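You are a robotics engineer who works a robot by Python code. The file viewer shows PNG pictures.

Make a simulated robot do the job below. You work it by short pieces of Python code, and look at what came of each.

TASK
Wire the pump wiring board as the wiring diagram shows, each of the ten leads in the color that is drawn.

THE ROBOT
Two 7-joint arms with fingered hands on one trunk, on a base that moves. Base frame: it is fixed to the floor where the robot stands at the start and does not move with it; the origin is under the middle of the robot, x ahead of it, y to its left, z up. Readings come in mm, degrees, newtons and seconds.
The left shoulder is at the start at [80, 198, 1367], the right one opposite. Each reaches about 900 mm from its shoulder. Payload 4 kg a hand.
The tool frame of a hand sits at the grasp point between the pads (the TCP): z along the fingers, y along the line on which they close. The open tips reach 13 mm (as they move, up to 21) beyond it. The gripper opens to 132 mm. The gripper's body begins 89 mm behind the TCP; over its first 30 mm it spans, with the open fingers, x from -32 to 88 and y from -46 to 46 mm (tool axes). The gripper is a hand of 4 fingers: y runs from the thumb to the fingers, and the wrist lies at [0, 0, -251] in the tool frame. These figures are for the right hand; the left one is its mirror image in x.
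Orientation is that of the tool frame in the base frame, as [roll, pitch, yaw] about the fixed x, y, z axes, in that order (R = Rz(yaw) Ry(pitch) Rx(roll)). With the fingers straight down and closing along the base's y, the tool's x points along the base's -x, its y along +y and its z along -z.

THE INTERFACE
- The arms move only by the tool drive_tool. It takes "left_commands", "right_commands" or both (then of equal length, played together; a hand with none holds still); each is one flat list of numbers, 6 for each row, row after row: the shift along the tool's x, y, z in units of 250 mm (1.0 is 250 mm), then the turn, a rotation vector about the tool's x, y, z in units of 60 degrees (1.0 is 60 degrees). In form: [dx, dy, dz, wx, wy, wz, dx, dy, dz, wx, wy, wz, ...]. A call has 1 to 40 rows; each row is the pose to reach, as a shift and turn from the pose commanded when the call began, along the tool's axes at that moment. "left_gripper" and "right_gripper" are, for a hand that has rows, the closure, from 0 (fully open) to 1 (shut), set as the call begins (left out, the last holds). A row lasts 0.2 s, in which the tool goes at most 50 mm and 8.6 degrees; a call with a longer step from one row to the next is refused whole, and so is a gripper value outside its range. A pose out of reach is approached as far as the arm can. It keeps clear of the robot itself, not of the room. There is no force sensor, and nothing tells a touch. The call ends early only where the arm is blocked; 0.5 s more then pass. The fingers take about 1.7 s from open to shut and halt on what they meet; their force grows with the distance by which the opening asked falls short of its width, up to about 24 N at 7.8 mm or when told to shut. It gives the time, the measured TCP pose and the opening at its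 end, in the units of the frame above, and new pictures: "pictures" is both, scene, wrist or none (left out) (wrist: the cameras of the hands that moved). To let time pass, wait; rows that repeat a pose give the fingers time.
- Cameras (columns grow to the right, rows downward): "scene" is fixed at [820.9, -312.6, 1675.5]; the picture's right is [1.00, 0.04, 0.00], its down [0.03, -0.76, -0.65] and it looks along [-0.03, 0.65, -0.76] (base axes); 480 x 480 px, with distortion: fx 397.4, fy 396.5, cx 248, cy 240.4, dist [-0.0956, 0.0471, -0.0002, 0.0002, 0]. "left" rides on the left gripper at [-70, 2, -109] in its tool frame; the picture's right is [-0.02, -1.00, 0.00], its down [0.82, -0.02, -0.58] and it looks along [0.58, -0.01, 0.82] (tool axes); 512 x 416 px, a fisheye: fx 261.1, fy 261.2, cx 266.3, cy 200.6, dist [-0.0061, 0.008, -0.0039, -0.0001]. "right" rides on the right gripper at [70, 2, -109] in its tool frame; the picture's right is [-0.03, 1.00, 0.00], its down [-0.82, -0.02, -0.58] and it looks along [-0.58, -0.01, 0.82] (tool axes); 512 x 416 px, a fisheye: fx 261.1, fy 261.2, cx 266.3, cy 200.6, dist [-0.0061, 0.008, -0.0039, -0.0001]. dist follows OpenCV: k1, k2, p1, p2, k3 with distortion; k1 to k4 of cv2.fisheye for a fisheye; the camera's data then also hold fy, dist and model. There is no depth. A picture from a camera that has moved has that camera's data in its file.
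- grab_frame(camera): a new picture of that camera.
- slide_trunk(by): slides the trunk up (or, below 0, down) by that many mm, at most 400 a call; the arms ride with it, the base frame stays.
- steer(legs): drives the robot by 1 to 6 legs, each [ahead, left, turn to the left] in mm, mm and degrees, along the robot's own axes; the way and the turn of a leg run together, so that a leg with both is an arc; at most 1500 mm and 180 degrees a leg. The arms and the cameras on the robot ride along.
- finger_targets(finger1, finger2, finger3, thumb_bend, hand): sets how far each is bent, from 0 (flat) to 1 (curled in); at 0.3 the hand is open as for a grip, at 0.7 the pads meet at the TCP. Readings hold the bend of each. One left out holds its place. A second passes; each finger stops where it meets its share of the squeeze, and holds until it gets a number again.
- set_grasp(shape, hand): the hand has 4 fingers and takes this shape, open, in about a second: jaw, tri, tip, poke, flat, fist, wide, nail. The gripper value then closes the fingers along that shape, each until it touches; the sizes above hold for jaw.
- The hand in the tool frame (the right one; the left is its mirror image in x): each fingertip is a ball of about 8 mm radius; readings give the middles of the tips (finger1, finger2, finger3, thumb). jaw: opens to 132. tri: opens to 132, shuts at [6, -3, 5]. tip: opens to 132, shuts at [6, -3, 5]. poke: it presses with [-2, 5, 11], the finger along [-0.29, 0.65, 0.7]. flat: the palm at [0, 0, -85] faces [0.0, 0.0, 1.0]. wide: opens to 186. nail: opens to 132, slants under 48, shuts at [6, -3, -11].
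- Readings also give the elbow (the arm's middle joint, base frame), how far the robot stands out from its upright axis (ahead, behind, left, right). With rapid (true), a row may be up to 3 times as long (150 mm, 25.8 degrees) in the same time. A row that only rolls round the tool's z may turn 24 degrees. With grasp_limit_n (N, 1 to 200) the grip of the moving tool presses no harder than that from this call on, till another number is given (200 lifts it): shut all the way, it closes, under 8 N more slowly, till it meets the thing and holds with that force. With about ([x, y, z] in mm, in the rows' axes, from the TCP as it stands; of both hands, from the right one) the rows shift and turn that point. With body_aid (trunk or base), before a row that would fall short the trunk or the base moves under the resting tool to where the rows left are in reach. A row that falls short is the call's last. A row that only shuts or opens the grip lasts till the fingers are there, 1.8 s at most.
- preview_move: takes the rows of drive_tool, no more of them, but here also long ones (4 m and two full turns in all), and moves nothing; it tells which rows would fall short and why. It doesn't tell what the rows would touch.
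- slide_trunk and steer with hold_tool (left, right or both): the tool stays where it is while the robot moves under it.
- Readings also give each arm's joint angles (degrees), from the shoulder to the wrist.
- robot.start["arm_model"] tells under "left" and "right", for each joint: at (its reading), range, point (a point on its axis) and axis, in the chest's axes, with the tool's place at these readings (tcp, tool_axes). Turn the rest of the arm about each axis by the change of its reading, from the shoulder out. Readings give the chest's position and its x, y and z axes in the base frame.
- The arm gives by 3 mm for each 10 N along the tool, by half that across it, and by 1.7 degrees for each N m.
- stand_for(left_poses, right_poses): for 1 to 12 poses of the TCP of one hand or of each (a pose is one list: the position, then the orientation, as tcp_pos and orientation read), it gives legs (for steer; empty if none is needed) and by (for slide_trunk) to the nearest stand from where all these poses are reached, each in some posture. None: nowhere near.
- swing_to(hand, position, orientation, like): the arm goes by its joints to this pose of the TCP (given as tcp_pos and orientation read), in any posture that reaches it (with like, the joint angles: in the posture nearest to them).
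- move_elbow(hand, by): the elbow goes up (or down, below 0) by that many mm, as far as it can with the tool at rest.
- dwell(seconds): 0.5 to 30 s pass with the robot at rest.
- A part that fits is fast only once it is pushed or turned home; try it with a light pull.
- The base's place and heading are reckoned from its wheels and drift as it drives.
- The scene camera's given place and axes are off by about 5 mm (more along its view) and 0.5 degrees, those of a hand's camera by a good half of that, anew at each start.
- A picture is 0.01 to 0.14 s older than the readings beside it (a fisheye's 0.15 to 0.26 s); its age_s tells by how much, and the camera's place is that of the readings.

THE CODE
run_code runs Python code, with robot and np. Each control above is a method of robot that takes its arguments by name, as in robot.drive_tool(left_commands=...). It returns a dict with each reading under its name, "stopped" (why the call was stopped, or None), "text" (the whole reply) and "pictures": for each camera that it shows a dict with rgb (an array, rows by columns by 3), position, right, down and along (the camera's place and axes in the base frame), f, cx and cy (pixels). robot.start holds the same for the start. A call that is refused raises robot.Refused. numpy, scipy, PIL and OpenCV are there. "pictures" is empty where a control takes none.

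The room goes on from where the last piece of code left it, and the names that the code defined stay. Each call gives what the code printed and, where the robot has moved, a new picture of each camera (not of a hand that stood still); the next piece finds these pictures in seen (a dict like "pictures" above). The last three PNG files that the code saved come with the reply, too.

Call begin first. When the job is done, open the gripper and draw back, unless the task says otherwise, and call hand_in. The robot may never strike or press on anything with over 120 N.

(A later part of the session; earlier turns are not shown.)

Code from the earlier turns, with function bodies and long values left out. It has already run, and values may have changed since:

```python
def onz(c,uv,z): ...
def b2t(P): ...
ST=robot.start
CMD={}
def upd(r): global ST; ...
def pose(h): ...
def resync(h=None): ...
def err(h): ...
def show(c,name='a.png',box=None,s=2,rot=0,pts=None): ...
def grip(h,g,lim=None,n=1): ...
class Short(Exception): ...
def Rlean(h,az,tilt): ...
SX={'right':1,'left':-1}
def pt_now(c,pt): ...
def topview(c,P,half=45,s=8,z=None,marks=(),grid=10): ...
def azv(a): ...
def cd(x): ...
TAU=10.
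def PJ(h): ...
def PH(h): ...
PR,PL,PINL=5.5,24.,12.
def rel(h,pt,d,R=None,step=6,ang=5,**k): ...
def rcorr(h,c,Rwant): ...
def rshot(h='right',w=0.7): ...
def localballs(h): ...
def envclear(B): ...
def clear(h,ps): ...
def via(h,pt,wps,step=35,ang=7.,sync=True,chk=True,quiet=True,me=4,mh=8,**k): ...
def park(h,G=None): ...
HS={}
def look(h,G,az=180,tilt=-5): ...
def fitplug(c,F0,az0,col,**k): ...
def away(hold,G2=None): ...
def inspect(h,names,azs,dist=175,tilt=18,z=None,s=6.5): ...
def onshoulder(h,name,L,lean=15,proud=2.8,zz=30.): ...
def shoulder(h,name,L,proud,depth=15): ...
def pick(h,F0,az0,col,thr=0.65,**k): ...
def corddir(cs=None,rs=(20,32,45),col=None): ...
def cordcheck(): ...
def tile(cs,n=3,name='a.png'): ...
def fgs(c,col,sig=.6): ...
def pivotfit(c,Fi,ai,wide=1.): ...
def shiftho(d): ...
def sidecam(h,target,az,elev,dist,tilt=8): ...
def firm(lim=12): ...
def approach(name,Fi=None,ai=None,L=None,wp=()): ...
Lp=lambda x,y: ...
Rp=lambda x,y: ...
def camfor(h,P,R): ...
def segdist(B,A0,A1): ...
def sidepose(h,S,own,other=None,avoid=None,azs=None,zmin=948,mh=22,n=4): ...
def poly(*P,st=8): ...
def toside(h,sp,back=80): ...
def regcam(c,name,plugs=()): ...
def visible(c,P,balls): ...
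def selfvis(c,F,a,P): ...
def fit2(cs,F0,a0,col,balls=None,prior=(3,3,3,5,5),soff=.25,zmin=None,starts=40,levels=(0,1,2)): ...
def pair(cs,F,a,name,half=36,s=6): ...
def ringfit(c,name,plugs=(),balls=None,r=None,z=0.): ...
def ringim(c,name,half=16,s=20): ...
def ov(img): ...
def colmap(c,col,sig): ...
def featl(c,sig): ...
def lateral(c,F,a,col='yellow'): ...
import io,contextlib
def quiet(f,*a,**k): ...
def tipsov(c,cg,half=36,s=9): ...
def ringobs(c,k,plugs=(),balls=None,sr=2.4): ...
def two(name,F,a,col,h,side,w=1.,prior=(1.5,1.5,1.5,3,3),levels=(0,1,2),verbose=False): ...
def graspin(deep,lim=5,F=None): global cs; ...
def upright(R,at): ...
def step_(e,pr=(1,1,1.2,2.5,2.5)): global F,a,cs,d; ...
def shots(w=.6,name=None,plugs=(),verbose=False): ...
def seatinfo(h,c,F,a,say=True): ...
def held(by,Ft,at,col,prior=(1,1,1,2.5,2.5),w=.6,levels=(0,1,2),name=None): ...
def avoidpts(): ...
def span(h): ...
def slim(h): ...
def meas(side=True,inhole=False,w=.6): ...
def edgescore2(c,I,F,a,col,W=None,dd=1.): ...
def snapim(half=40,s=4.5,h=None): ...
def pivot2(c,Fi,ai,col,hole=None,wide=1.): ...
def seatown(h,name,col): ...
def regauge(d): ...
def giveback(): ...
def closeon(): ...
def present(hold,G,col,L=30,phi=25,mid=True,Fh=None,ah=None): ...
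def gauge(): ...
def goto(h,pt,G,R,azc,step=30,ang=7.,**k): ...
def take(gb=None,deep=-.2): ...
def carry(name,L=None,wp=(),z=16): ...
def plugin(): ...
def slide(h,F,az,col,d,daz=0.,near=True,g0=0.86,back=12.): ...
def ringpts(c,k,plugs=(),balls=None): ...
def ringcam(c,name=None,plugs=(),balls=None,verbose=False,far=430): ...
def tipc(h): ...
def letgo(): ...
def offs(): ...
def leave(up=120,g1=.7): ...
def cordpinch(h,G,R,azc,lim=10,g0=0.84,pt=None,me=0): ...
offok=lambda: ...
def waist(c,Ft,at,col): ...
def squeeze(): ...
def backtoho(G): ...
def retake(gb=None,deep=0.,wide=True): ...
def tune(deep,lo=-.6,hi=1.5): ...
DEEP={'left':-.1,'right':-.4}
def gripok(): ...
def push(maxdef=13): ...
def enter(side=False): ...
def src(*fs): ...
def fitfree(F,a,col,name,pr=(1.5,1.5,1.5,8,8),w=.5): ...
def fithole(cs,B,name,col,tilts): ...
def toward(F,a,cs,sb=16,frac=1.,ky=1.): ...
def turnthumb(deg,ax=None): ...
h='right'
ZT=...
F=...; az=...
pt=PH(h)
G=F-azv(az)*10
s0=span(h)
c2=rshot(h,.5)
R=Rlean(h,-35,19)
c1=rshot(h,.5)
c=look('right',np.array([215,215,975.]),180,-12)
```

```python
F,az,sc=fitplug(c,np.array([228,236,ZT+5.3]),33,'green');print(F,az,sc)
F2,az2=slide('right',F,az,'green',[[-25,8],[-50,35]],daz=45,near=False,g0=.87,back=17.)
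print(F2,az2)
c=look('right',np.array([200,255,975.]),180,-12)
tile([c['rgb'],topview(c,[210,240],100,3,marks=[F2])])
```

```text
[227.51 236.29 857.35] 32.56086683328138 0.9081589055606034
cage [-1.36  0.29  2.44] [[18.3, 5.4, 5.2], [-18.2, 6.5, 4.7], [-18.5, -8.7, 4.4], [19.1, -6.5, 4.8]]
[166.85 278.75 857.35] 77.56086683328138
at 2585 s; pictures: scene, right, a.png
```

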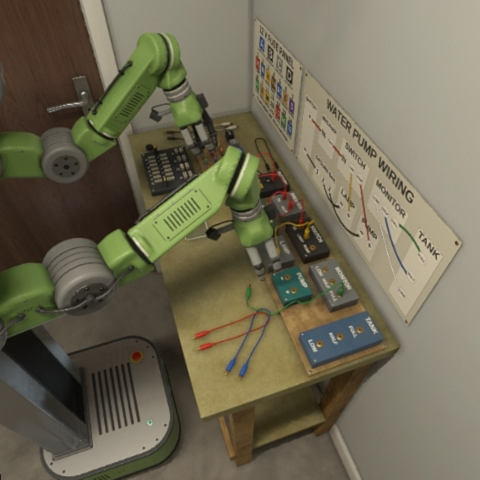

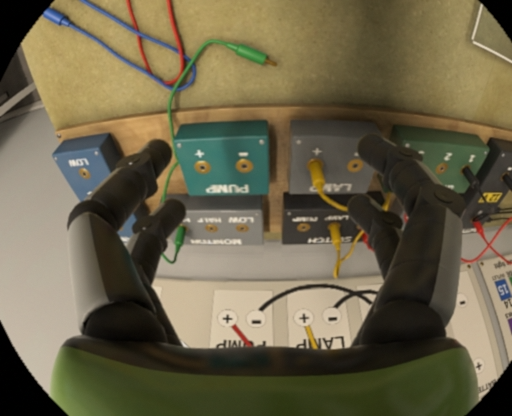

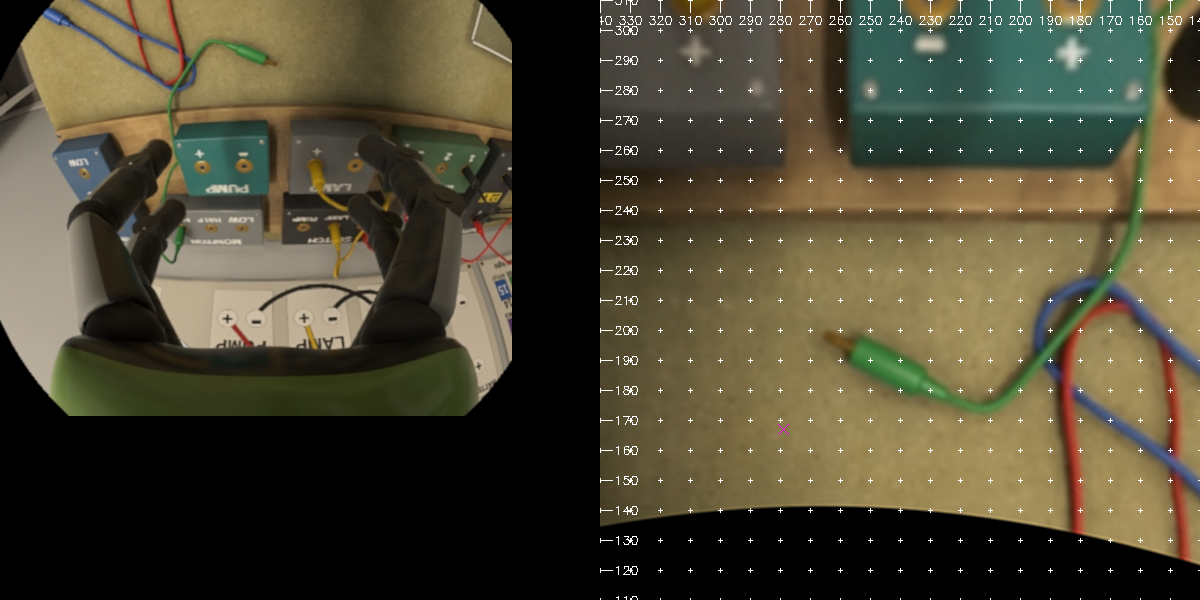

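```python
F,az,sc=fitplug(c,np.array([193,254,ZT+5.3]),66,'green');print(F,az,sc)
park('right')
upd(robot.set_grasp(shape='nail',hand='left'));grip('left',.845,lim=200)
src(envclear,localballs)
L=localballs('left');R=Rlean('left',az,TAU);G=F-azv(az)*7;G[2]=ZT+5;P=G-R@PH('left');Bw=np.c_[L[:,:3]@R.T+P,L[:,3]]
print(Bw[Bw[:,0]+Bw[:,3]>232].round(0)); print(b2t(ST['chest_pos']) if 'chest_pos' in ST else [k for k in ST if 'chest' in k])
```

```text
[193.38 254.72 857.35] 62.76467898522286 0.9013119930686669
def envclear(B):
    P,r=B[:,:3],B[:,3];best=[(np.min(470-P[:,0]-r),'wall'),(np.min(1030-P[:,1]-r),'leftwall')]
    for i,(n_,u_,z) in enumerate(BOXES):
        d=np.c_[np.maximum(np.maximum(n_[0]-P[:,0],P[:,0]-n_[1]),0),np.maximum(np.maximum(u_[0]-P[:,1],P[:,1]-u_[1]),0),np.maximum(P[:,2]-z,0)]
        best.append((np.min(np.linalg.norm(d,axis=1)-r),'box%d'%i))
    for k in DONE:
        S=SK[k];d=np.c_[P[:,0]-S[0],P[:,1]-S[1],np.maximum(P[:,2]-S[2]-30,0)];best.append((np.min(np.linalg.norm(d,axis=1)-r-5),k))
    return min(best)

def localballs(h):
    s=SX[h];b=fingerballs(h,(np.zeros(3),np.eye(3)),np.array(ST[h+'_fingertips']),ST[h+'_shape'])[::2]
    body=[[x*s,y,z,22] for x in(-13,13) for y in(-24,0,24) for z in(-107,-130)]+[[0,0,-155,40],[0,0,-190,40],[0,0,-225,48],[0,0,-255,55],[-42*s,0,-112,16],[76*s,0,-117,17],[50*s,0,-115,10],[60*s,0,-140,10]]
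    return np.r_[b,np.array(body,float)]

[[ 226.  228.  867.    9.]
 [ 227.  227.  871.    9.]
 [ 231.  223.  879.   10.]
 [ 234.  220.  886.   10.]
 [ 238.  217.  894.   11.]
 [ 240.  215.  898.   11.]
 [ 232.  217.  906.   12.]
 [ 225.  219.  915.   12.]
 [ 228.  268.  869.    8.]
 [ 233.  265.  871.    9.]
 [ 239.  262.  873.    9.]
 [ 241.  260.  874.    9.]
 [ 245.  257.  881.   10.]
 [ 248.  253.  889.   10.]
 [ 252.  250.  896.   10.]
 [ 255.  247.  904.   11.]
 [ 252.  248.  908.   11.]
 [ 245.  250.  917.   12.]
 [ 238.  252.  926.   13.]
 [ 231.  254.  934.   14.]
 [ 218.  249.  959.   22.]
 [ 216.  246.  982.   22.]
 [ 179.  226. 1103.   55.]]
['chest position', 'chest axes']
at 2590 s; pictures: scene, right, left
```

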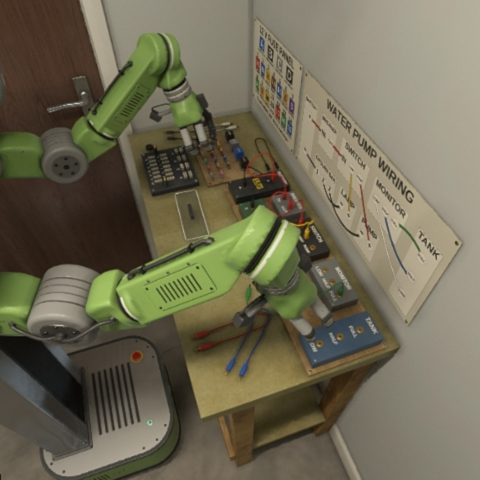

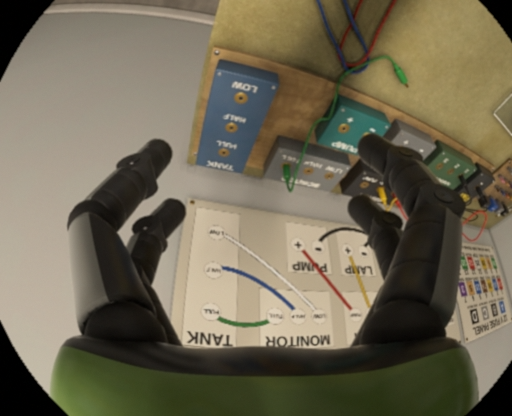

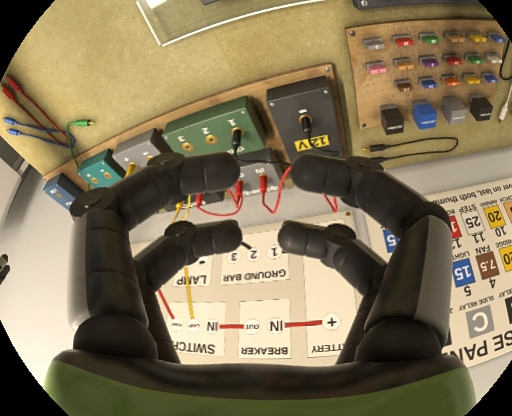

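```python
F2,az2=slide('left',F,az,'green',[[-14,-2],[-28,-4]],daz=20,near=False,g0=.87,back=12.)
print(F2,az2)
c=look('left',np.array([185,260,975.]),200,-12)
F,az,sc=fitplug(c,F2,az2,'green');print(F,az,sc)
tile([c['rgb'],topview(c,[190,240],80,3,marks=[F2,F])])
```

```text
cage [-0.59 -1.04  0.57] [[-18.0, 8.0, 4.8], [18.1, 8.7, 4.5], [17.7, -7.5, 5.5], [-17.9, -4.9, 5.0]]
[161.4  251.96 857.35] 82.76467898522286
[150.72 248.26 857.35] 73.46086478554062 0.2992241928177383
at 2613 s; pictures: scene, left, a.png
```

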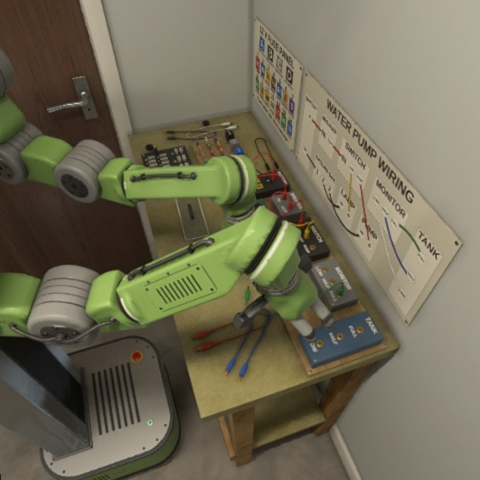

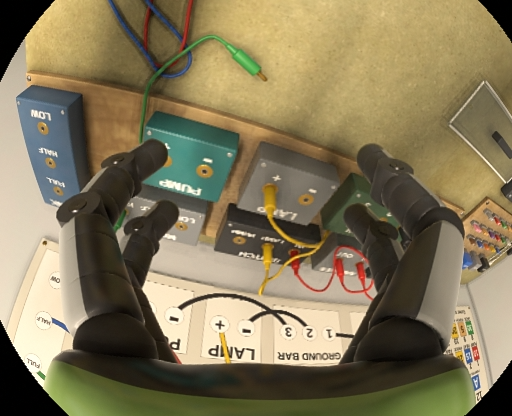

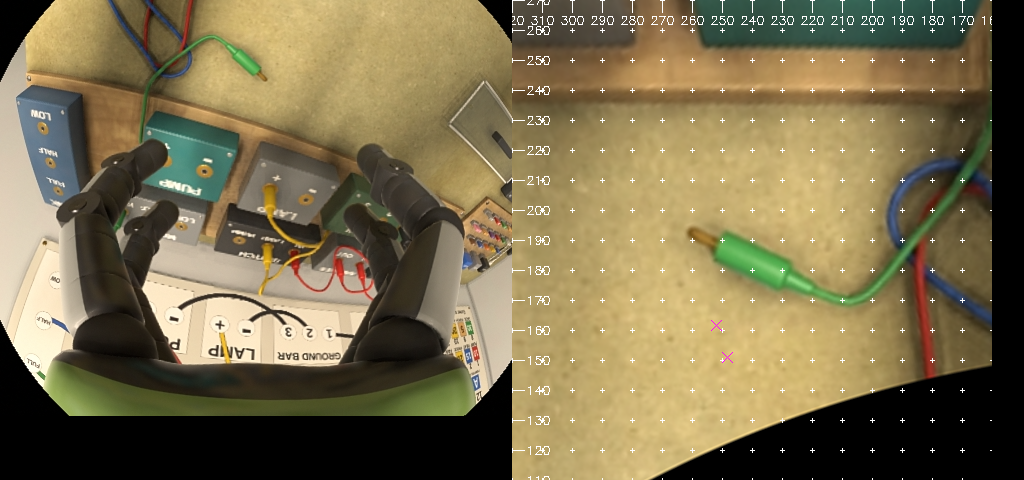

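```python
F,az,sc=fitplug(c,np.array([188,251,ZT+5.3]),63,'green');print(F,az,sc)
F2,az2=slide('left',F,az,'green',[[-8,-2],[-16,-6],[-22,-10]],daz=85,near=False,g0=.87,back=12.)
print(F2,az2)
c=look('left',np.array([170,250,975.]),240,-12)
tile([c['rgb'],topview(c,[170,230],80,3,marks=[F2,F])])
```

```text
[188.03 250.48 857.35] 64.5608992537168 0.9081520890834575
cage [ 0.67 -0.51  0.82] [[-17.5, 4.5, 3.6], [17.9, 9.0, 5.2], [17.7, -8.6, 6.5], [-18.5, -7.2, 4.8]]
[150.53 235.72 857.35] 149.5608992537168
at 2635 s; pictures: scene, left, a.png
```

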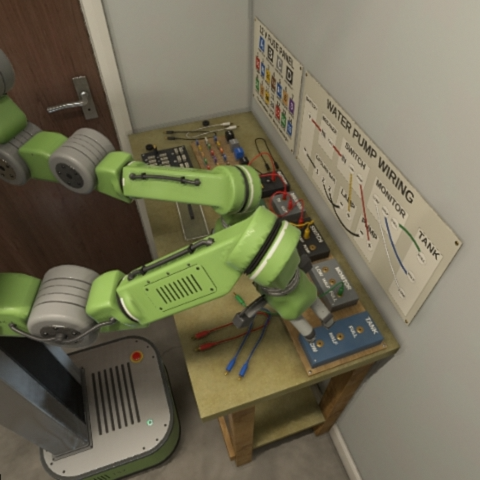

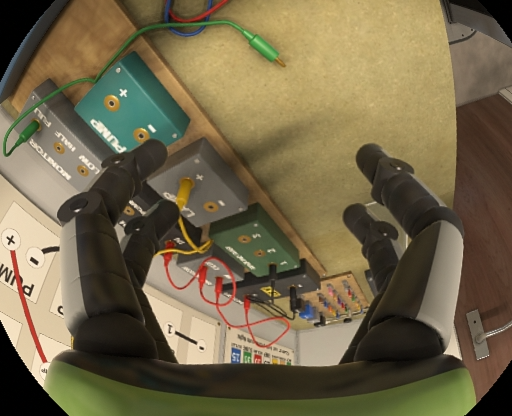

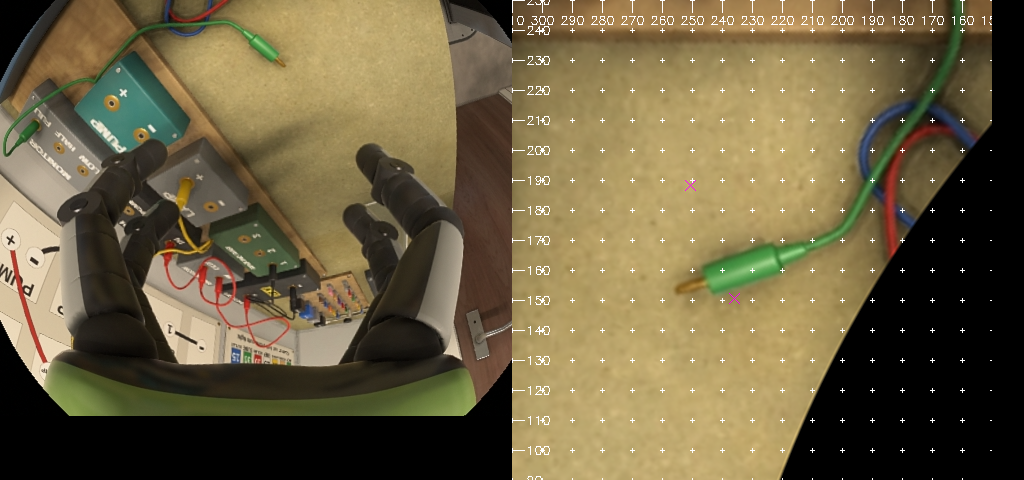

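```python
ims=pick('left',[157,245,ZT+5.3],108,'green',back=7.3)
tile(ims)
ims+=present('left',[185,245,973],'green',mid=False)
cordcheck()
tile(ims,4)
```

```text
plug [156.81 244.6  857.35] 108.2 0.89
above [-0.77  0.96 -0.56] down [-0.54 -1.36 -0.68]
span 21.0 -> 21.0
held [0.86 0.89] [-10.19  -0.34  -7.79] [1.   0.01 0.08] from front 7.8 span 19.8 [12, 5]
cord [ 0.15 -0.66  0.73] in taker [ 0.19 -0.19 -0.96] q 0.6 room 12.6
at 2658 s; pictures: scene, right, left, a.png
```

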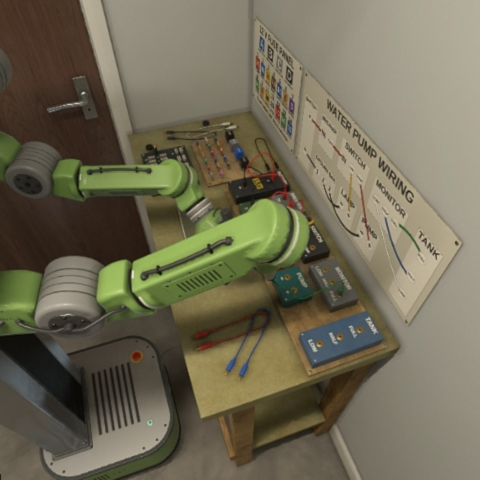

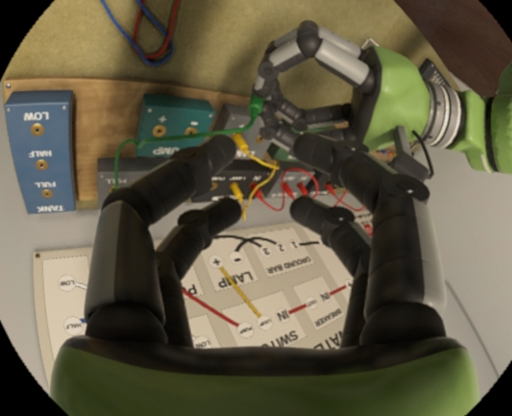

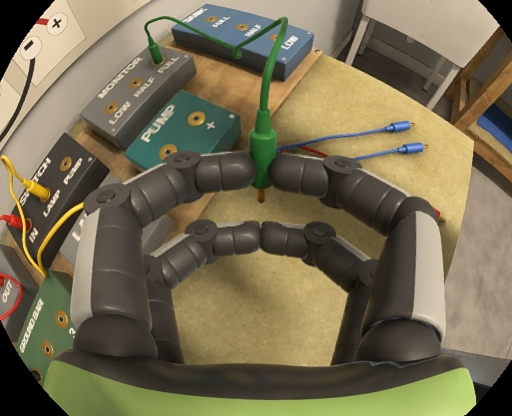

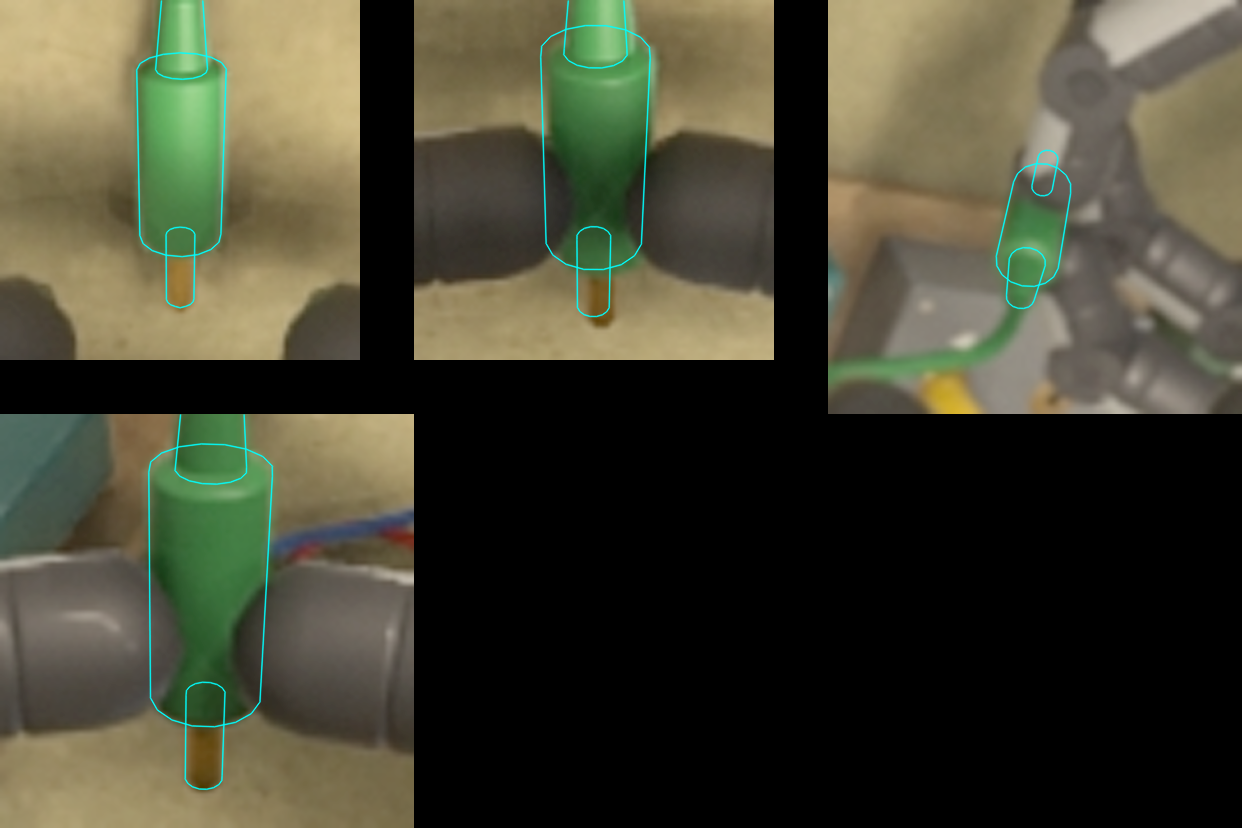

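```python
WT={'right':(.71,.66,.76),'left':(.60,.54,.68)}
def tune2(deep):
    ins=HS['ins'];t,lo,hi=WT[ins];ims=[]
    for k in range(3):
        w=HS['waist'][0]
        if lo<=w<=hi: break
        deep+=np.clip((t-w)/.075,-2,2)*.75;grip(ins,.84,lim=200);ims+=retake(deep=deep);ims+=squeeze()
    HS['deep']=deep;return ims
DEEP['right']=.3
ims=take(deep=.3);ims+=tune2(.3)
tile(ims,4)
```

```text
near [0.98 0.81] [-10.1  -0.4  -7.5] [10, 5]
  off 1.2 side 0.1 along -0.6 [0.82 0.89] [6, 5]
  off 0.5 side -0.5 along -0.5 [0.86 0.86] [6, 4]
  span 21.4 holder shift 0.2 waist (np.float64(0.79), np.float64(2.4))
  off 0.8 side -0.7 along -0.7 turn 1 [0.82 0.86] [7, 4] [-9.8 -0.3 -6.4] [0.99 0.   0.1 ]
  off 0.2 side 0.1 along -0.0 turn 1 [0.73 0.83] [7, 4] [-10.1  -0.8  -6.7] [ 1.   -0.01  0.08]
  span 20.7 holder shift 0.2 waist (np.float64(0.64), np.float64(0.6))
  off -0.8 side 0.4 along -0.2 turn 0 [0.75 0.84] [7, 5] [-10.5  -0.1  -6.9] [1.   0.01 0.08]
  off -0.1 side 0.2 along 0.5 turn 0 [0.79 0.85] [7, 5] [-10.2  -0.4  -7. ] [1.   0.01 0.06]
  span 19.4 holder shift 0.8 waist (np.float64(0.46), np.float64(-1.8))
  off -1.4 side 0.2 along 0.2 turn 2 [0.84 0.88] [7, 3] [-9.9 -0.4 -7. ] [ 1.   -0.    0.04]
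  off -0.4 side -0.3 along -0.4 turn 2 [0.82 0.87] [5, 3] [-9.8 -0.3 -6.9] [ 1.   -0.01  0.04]
  span 20.0 holder shift -0.2 waist (np.float64(0.82), np.float64(2.7))
at 2701 s; pictures: scene, right, a.png
```

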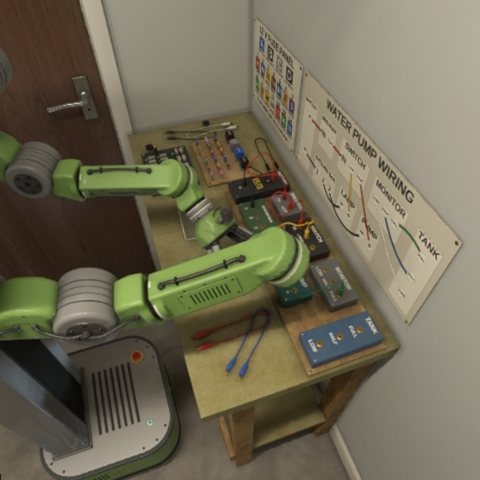

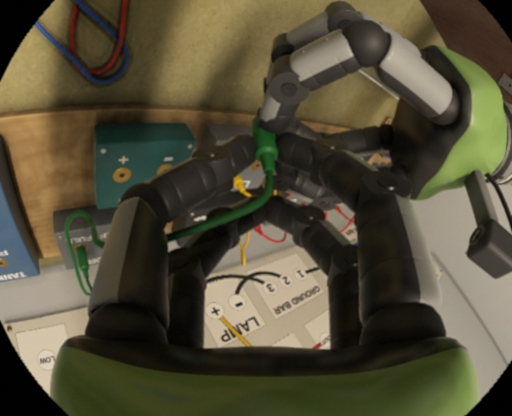

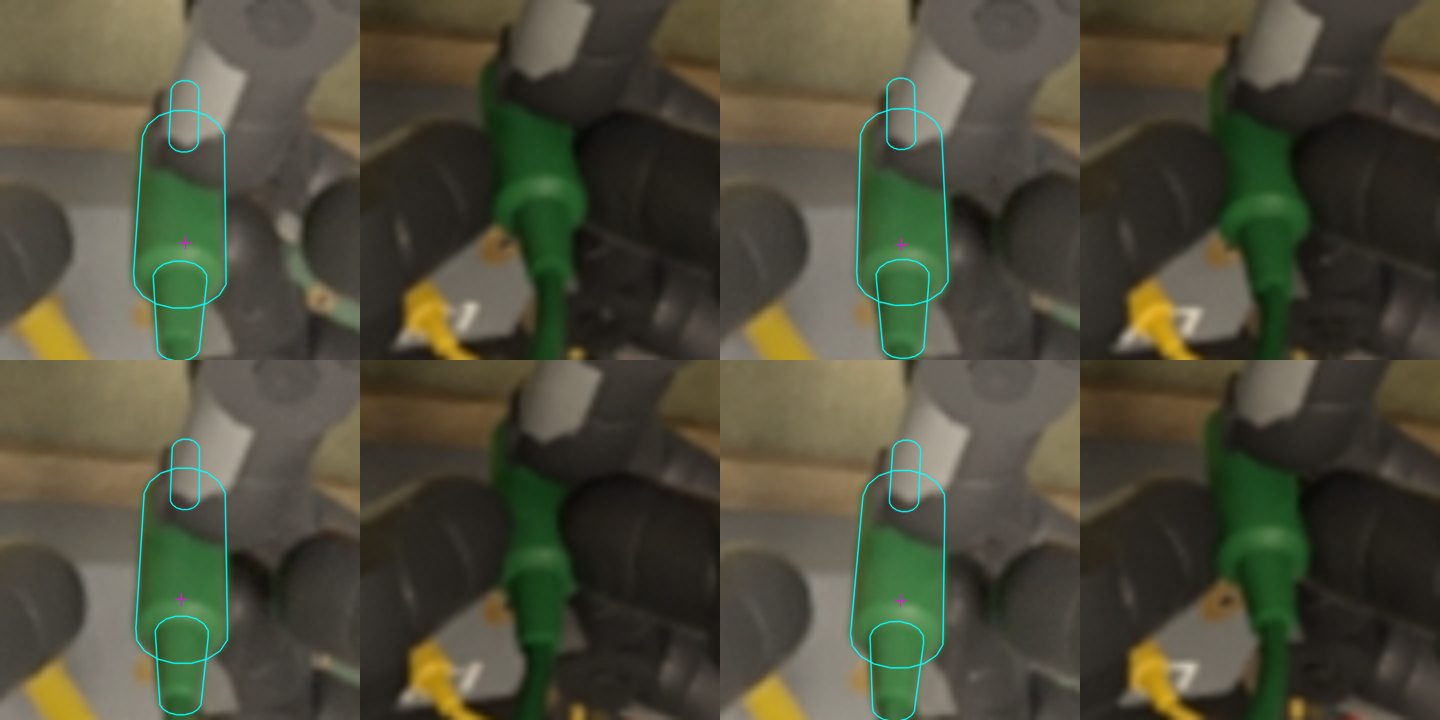

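```python
def relpos():
    hold,ins=HS['hold'],HS['ins'];Ph,Rh_=pose(hold);Pi,Ri=pose(ins);t=np.array(ST[hold+'_fingertips']);k=np.mean(t[[0,3]],0)
    return Ri.T@(Ph+Rh_@np.r_[PH(hold)[0],k[1],PH(hold)[2]]-Pi)
def nudge(de):
    "shift the plug by de toward the inserter's camera, by moving the inserter; feedback from the readings"
    ins=HS['ins'];at=HS['at2'];ex=np.cross([0,1.,0],at)*SX[ins];ex/=np.linalg.norm(ex);upd(robot.dwell(seconds=.5));r0=relpos();want=r0+ex*de
    grip(ins,.87,lim=200)
    for it in range(4):
        e=want-relpos()
        if abs(e@ex)<.25 and np.linalg.norm(e)<.9: break
        rel(ins,PJ(ins),-CMD[ins][1]@e*(.9 if it==0 else .7),step=1.5);upd(robot.dwell(seconds=.5))
    e1=(want-relpos())@ex;ims=squeeze();print('  nudge %.1f left %.1f -> %.1f'%(de,e1,(want-relpos())@ex),'holder span %.1f'%span(HS['hold']));return ims
def tune3(n=3):
    t,lo,hi=WT[HS['ins']];ims=[]
    for k in range(n):
        w=HS['waist'][0]
        if lo<=w<=hi: break
        ims+=nudge(np.clip((t-w)/.075,-2.5,2.5)*.85)
    return ims
ims=tune3(2);tile(ims,4)
```

```text
span 20.9 holder shift 0.4 waist (np.float64(0.74), np.float64(1.8))
  nudge -1.2 left -1.4 -> -1.2 holder span 20.2
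at 2711 s; pictures: scene, right, a.png
```

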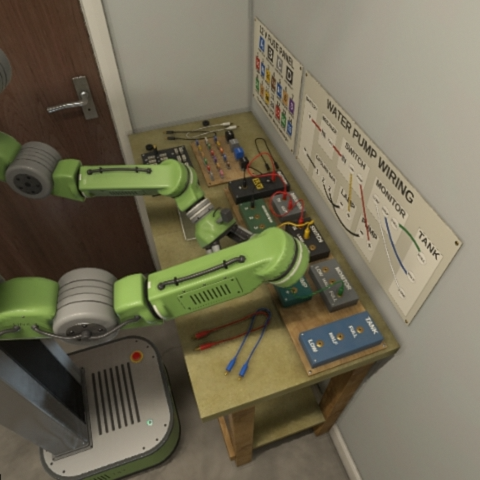

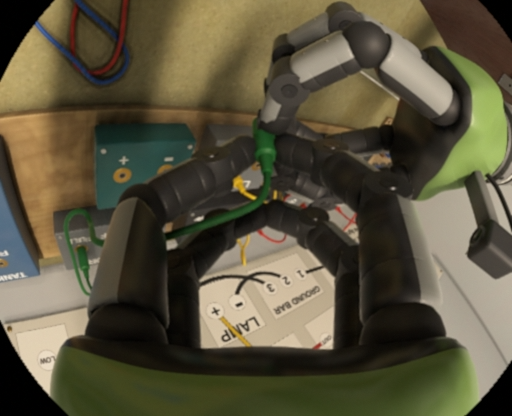

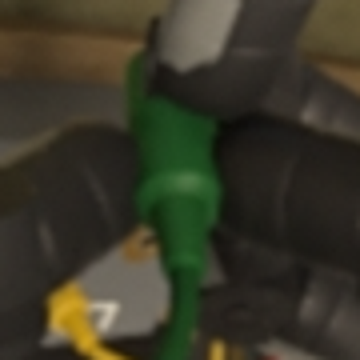

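```python
def wnow():
    w=waist(rshot(HS['ins'],.5),HS['Fi'],HS['ai'],HS['col'])[0];print('waist',w,'span %.1f'%span(HS['ins']));return w
ims=letgo()
w=wnow()
if not .62<=w<=.80: tile(ims);raise Short()
grip('right',1.0,lim=14)
away('left',np.array([150,480,1030.]))
ims.append(carry('TFULL',L=-15))
grip('right',1.0,lim=24,n=2);w=wnow()
tile(ims,3)
```

```text
span 21.6 offset 1.4 from front 18.9 axis [ 0.38 -0.02  0.92]
[0.79 0.78] [11, 2] 22.1
waist 0.74 span 21.6
 tip [ 1.  -0.1 15.2]  tilt [-1.   0.7] err [ 1.6  0.2 -0.3] fit 0.75 n [5] span 20.9 offset 1.4 from front 19.1 axis [ 0.4  -0.02  0.92]
waist 0.81 span 20.9
at 2729 s; pictures: scene, right, left, a.png
```

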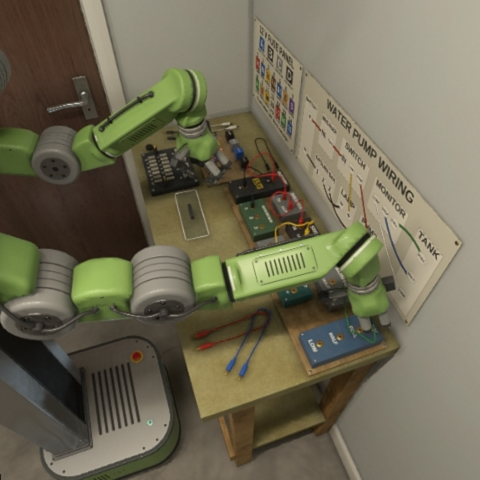

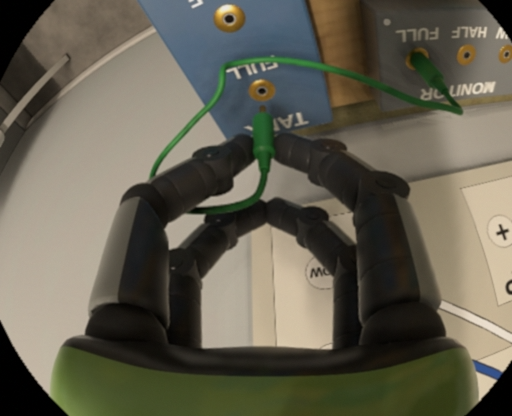

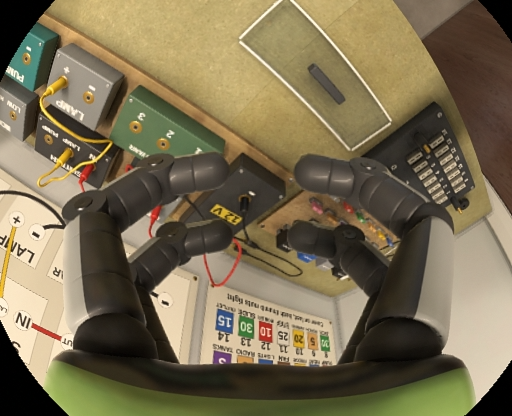

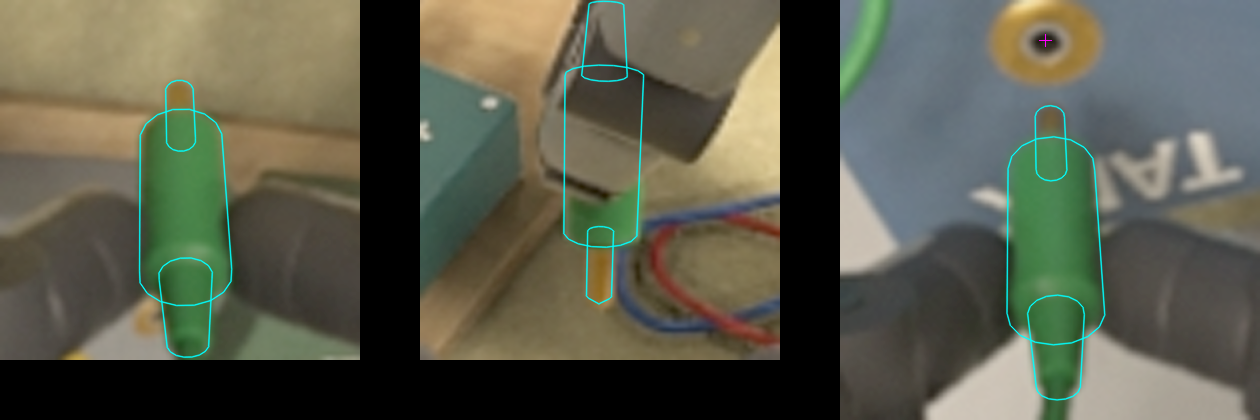

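```python
def halfway(depth=-6.,maxdef=5):
    ins=HS['ins'];tip=lambda:HS['Fi']+HS['ai']*PINL;d,a=HS['d'],HS['a']
    for it in range(5):
        if d[2]<depth: break
        rel(ins,tip(),np.r_[a[:2]*9,-min(3.,d[2]-depth+1.2)],step=1.2,tol=26);d,a=meas(False,True,.5)
        print('   waist',waist(HS['c'],HS['Fi'],HS['ai'],HS['col'])[0])
        if span(ins)<15 or err(ins)[0][2]>maxdef or a[2]>-cd(8): break
    return [snapim()]
def quiet(f,*a,**k):
    import re
    b=io.StringIO()
    try:
        with contextlib.redirect_stdout(b): return f(*a,**k)
    finally: print('\n'.join(re.sub(r'\s+',' ',re.sub(r' axis.*| n \[\d+\]|span|offset|from front|fit','',l)) for l in b.getvalue().split('\n')))
ims=quiet(enter,False);tile(ims,3)
if HS['good']: ims+=quiet(halfway);tile(ims,3)
```

```text
tip [-1.8 0.8 4.5] tilt [-1.1 -0.2] err [ 0.6 0.3 -0.2] 0.79 20.9 1.5 19.3
 tip [-0.3 -0.1 1.6] tilt [-1.7 0.2] err [ 1.3 -0.1 0.6] 0.79 20.9 1.6 19.5
 tip [ 0.4 0.6 -0.5] tilt [-1.4 0. ] err [ 1.8 1.3 -0.6] 0.79 20.9 1.6 19.6
 tip [ 0.7 0.7 -2.9] tilt [-2.3 0.3] err [ 1.7 1.3 -1.1] 0.34 11.5 1.7 19.7
at 2735 s; pictures: scene, right, a.png
```

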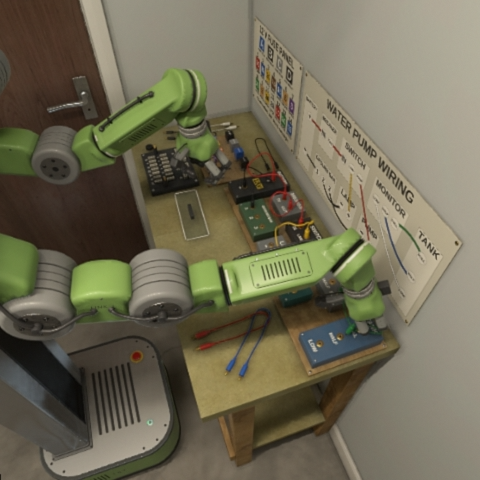

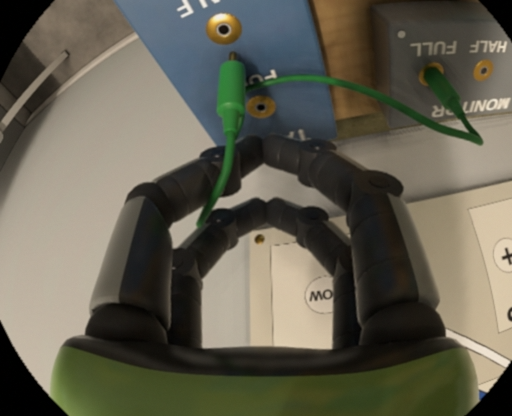

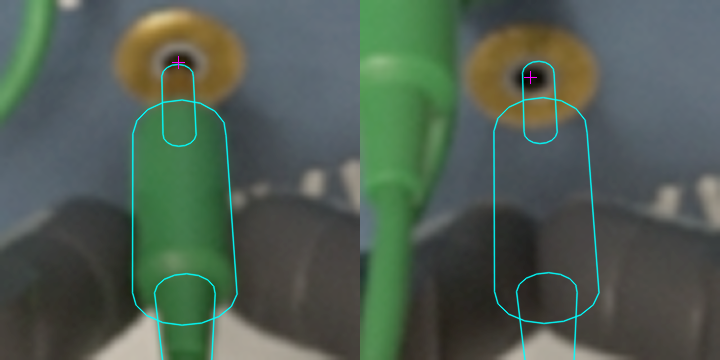

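```python
WT={'right':(.64,.595,.69),'left':(.60,.54,.67)};DEEP['right']=-.6
h='right';resync(h);grip(h,1.0,lim=10)
R=CMD[h][1]
via(h,PJ(h),[(pose(h)[0]+R@PJ(h)+[-15,10,50],R)],step=8,me=0)
c=rshot(h,.8);tile([c['rgb']])
```

```text
at 2739 s; pictures: scene, right, a.png
```

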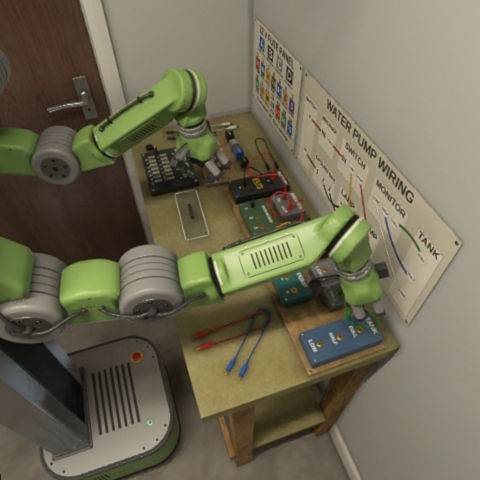

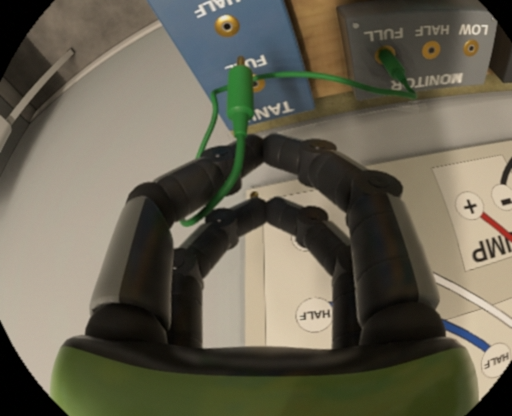

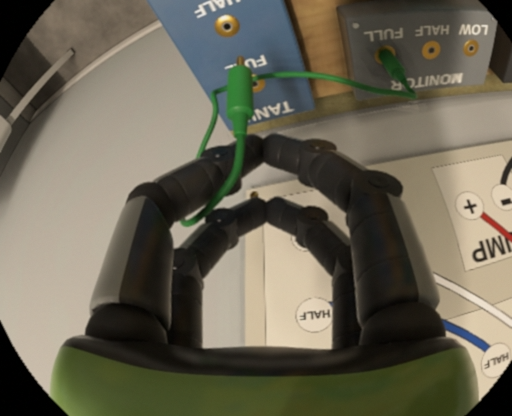

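```python
R=Rlean(h,-25,15)
via(h,PJ(h),[(np.array([340,80,1000.]),R),(np.array([260,180,1000.]),R),(np.array([190,250,985.]),R),(np.array([178,262,925.]),R)],step=10,me=0)
c=rshot(h,1.);tile([c['rgb']])
```

```text
at 2748 s; pictures: scene, right, a.png
```

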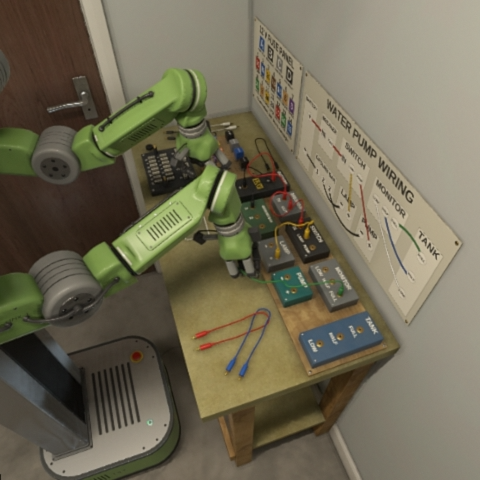

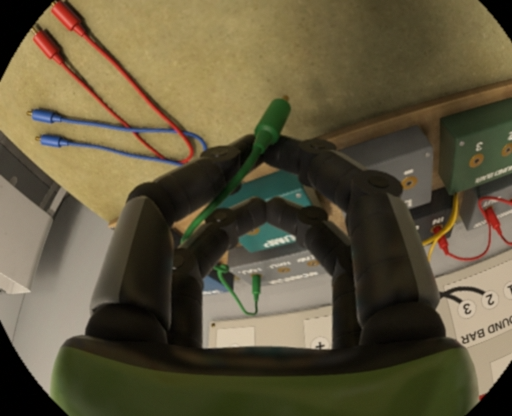

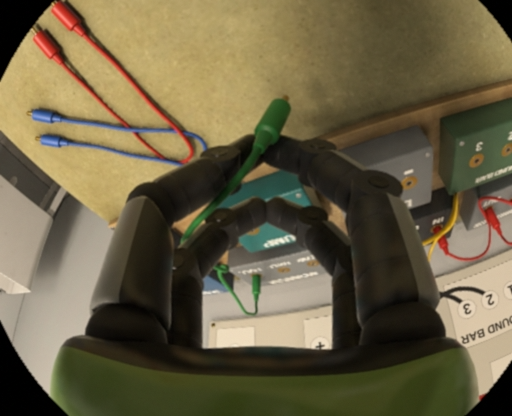

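```python
via(h,PJ(h),[(np.array([168,258,ZT+28.]),R)],step=6,me=0)
c1=rshot(h,.5)
grip(h,.8,lim=200);grip(h,.6);c2=rshot(h,.5)
via(h,PJ(h),[(np.array([168,248,ZT+70.]),R)],step=6,me=0);c3=rshot(h,.6)
tile([c1['rgb'],c2['rgb'],c3['rgb']])
```

```text
at 2756 s; pictures: scene, right, a.png
```

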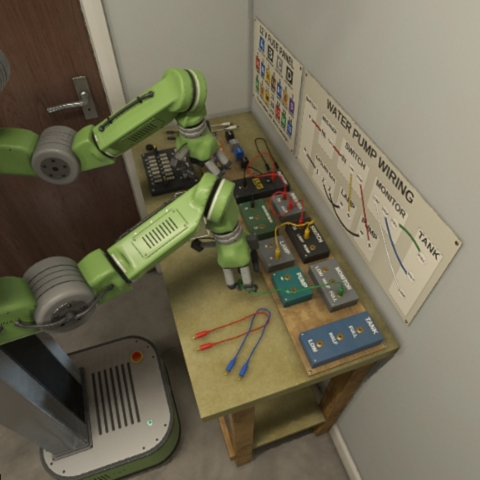

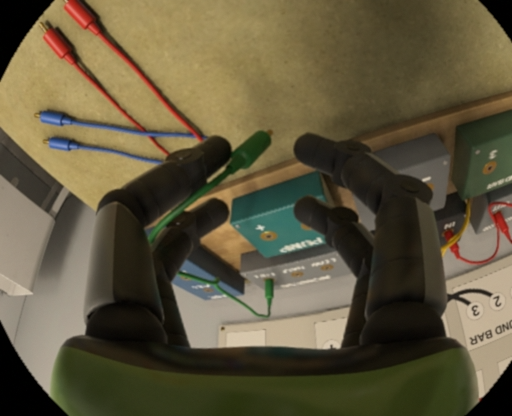

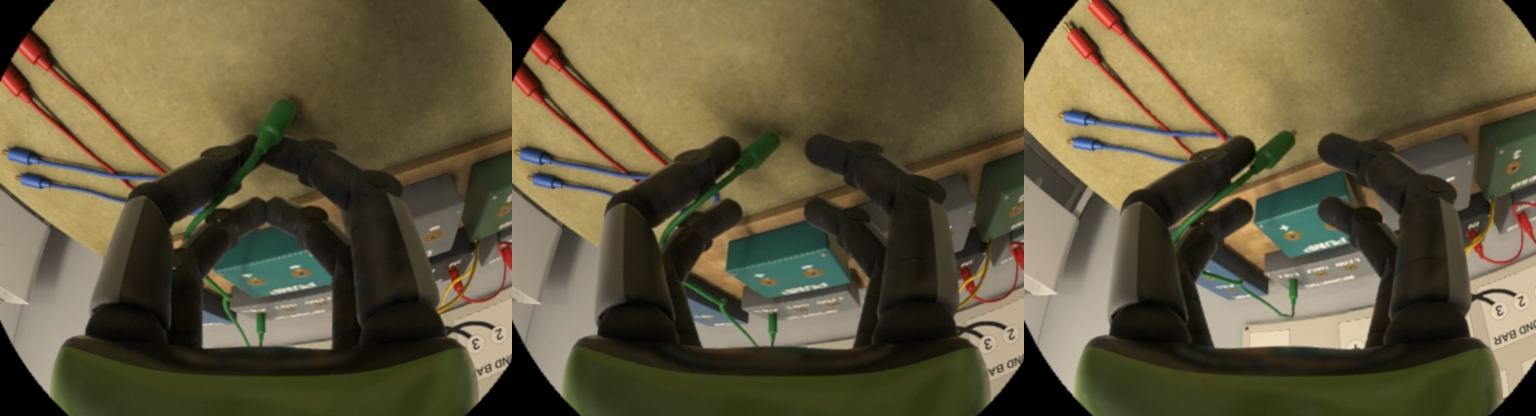

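```python
via(h,PJ(h),[(np.array([158,275,ZT+22.]),R)],step=8,me=0)
grip(h,.25,lim=200);c1=rshot(h,.5)
via(h,PJ(h),[(np.array([158,260,ZT+60.]),R)],step=6,me=0);c2=rshot(h,.6)
tile([c1['rgb'],c2['rgb']])
```

```text
at 2763 s; pictures: scene, right, a.png
```

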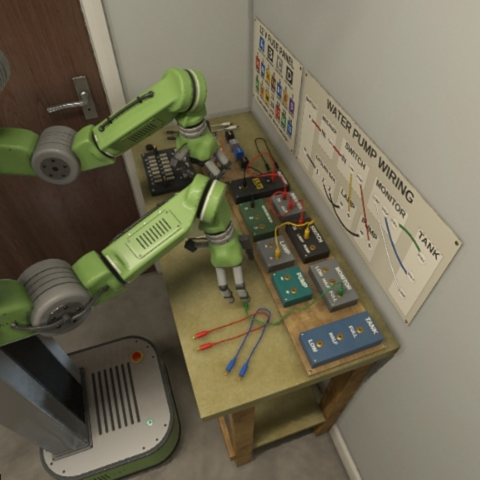

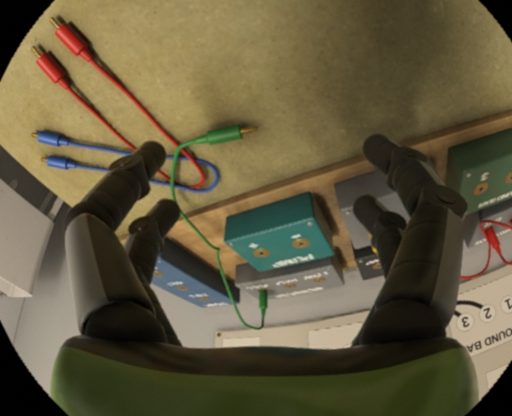

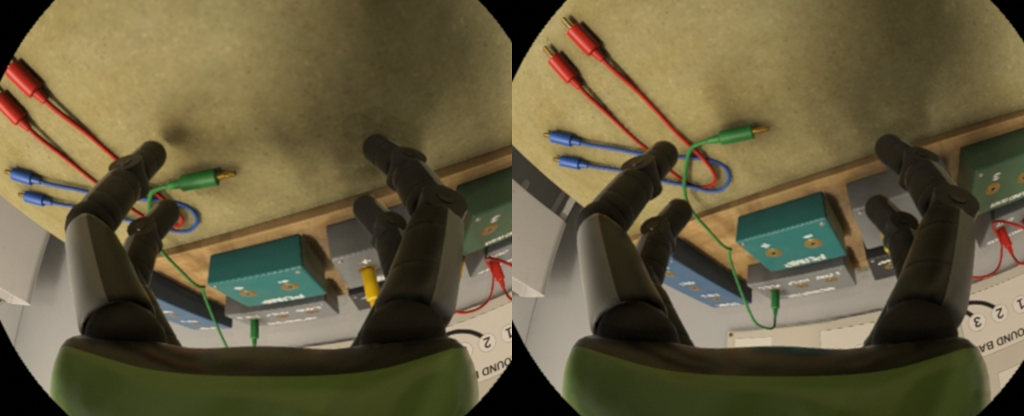

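```python
def locate(c,px,px2,col):
    "px: pixel of the body's front, px2: of its rear"
    A=onz(c,np.array([px],float),ZT+5.3)[0];B_=onz(c,np.array([px2],float),ZT+5.3)[0];az=np.degrees(np.arctan2(*(A-B_)[1::-1]))
    F,az,sc=fitplug(c,A,az,col);print('plug',F.round(1),round(az,1),round(sc,2));return F,az
def pickroom(h,F,az,back=7):
    L=NAILB[h];R=Rlean(h,az,TAU);G=F-azv(az)*back;G[2]=ZT+5;P=G-R@PH(h);Bw=np.c_[L[:,:3]@R.T+P,L[:,3]];Bw=Bw[Bw[:,2]-Bw[:,3]>ZT+3];return envclear(Bw)
NAILB={'left':L.copy(),'right':L*[-1,1,1,1]}
F,az=locate(c2,(241,132),(208,138),'green');print(pickroom('left',F,az))
tile([topview(c2,F[:2],80,3,marks=[F])])
```

```text
plug [174.4 231.1 857.4] 75.8 0.89
(np.float64(3.1474523328323585), 'box0')
at 2763 s; pictures: a.png
```

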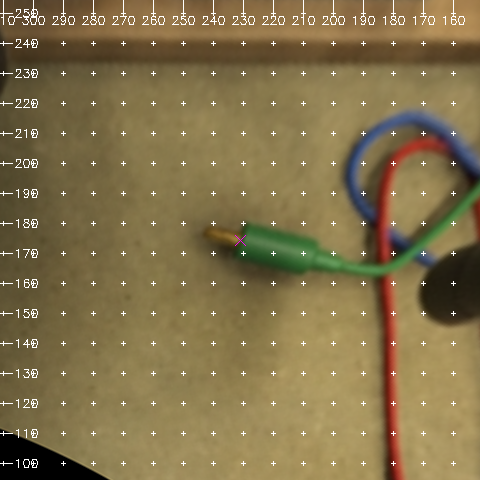

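```python
via('right',PJ('right'),[(np.array([160,240,980.]),None)],step=20,me=0);park('right')
ims=pick('left',F,az,'green',back=7.3)
ims+=present('left',[185,245,973],'green',mid=False)
room=cordcheck();tile(ims,4)
if room<10: raise Short()
ims=ims[2:]+take(deep=DEEP['right']);ims+=tune3(3)
tile(ims,4)
```

```text
plug [174.7  231.85 857.35] 74.7 0.91
above [-0.27  0.64  0.28] down [ 0.04 -0.34  0.36]
span 20.6 -> 19.9
held [0.91 0.88] [-11.18  -1.31  -4.53] [1.   0.   0.01] from front 6.9 span 19.9 [11, 7]
cord [ 0.22 -0.67  0.71] in taker [ 0.23 -0.17 -0.96] q 0.61 room 15.7
  near [0.97 0.81] [-11.3  -1.3  -4.6] [9, 5]
  off 1.3 side 0.5 along 0.0 [0.87 0.83] [6, 4]
  off 0.4 side -0.3 along 0.0 [0.83 0.79] [7, 4]
  span 19.5 holder shift 0.2 waist (np.float64(0.62), np.float64(0.3))
at 2801 s; pictures: scene, right, left, a.png
```

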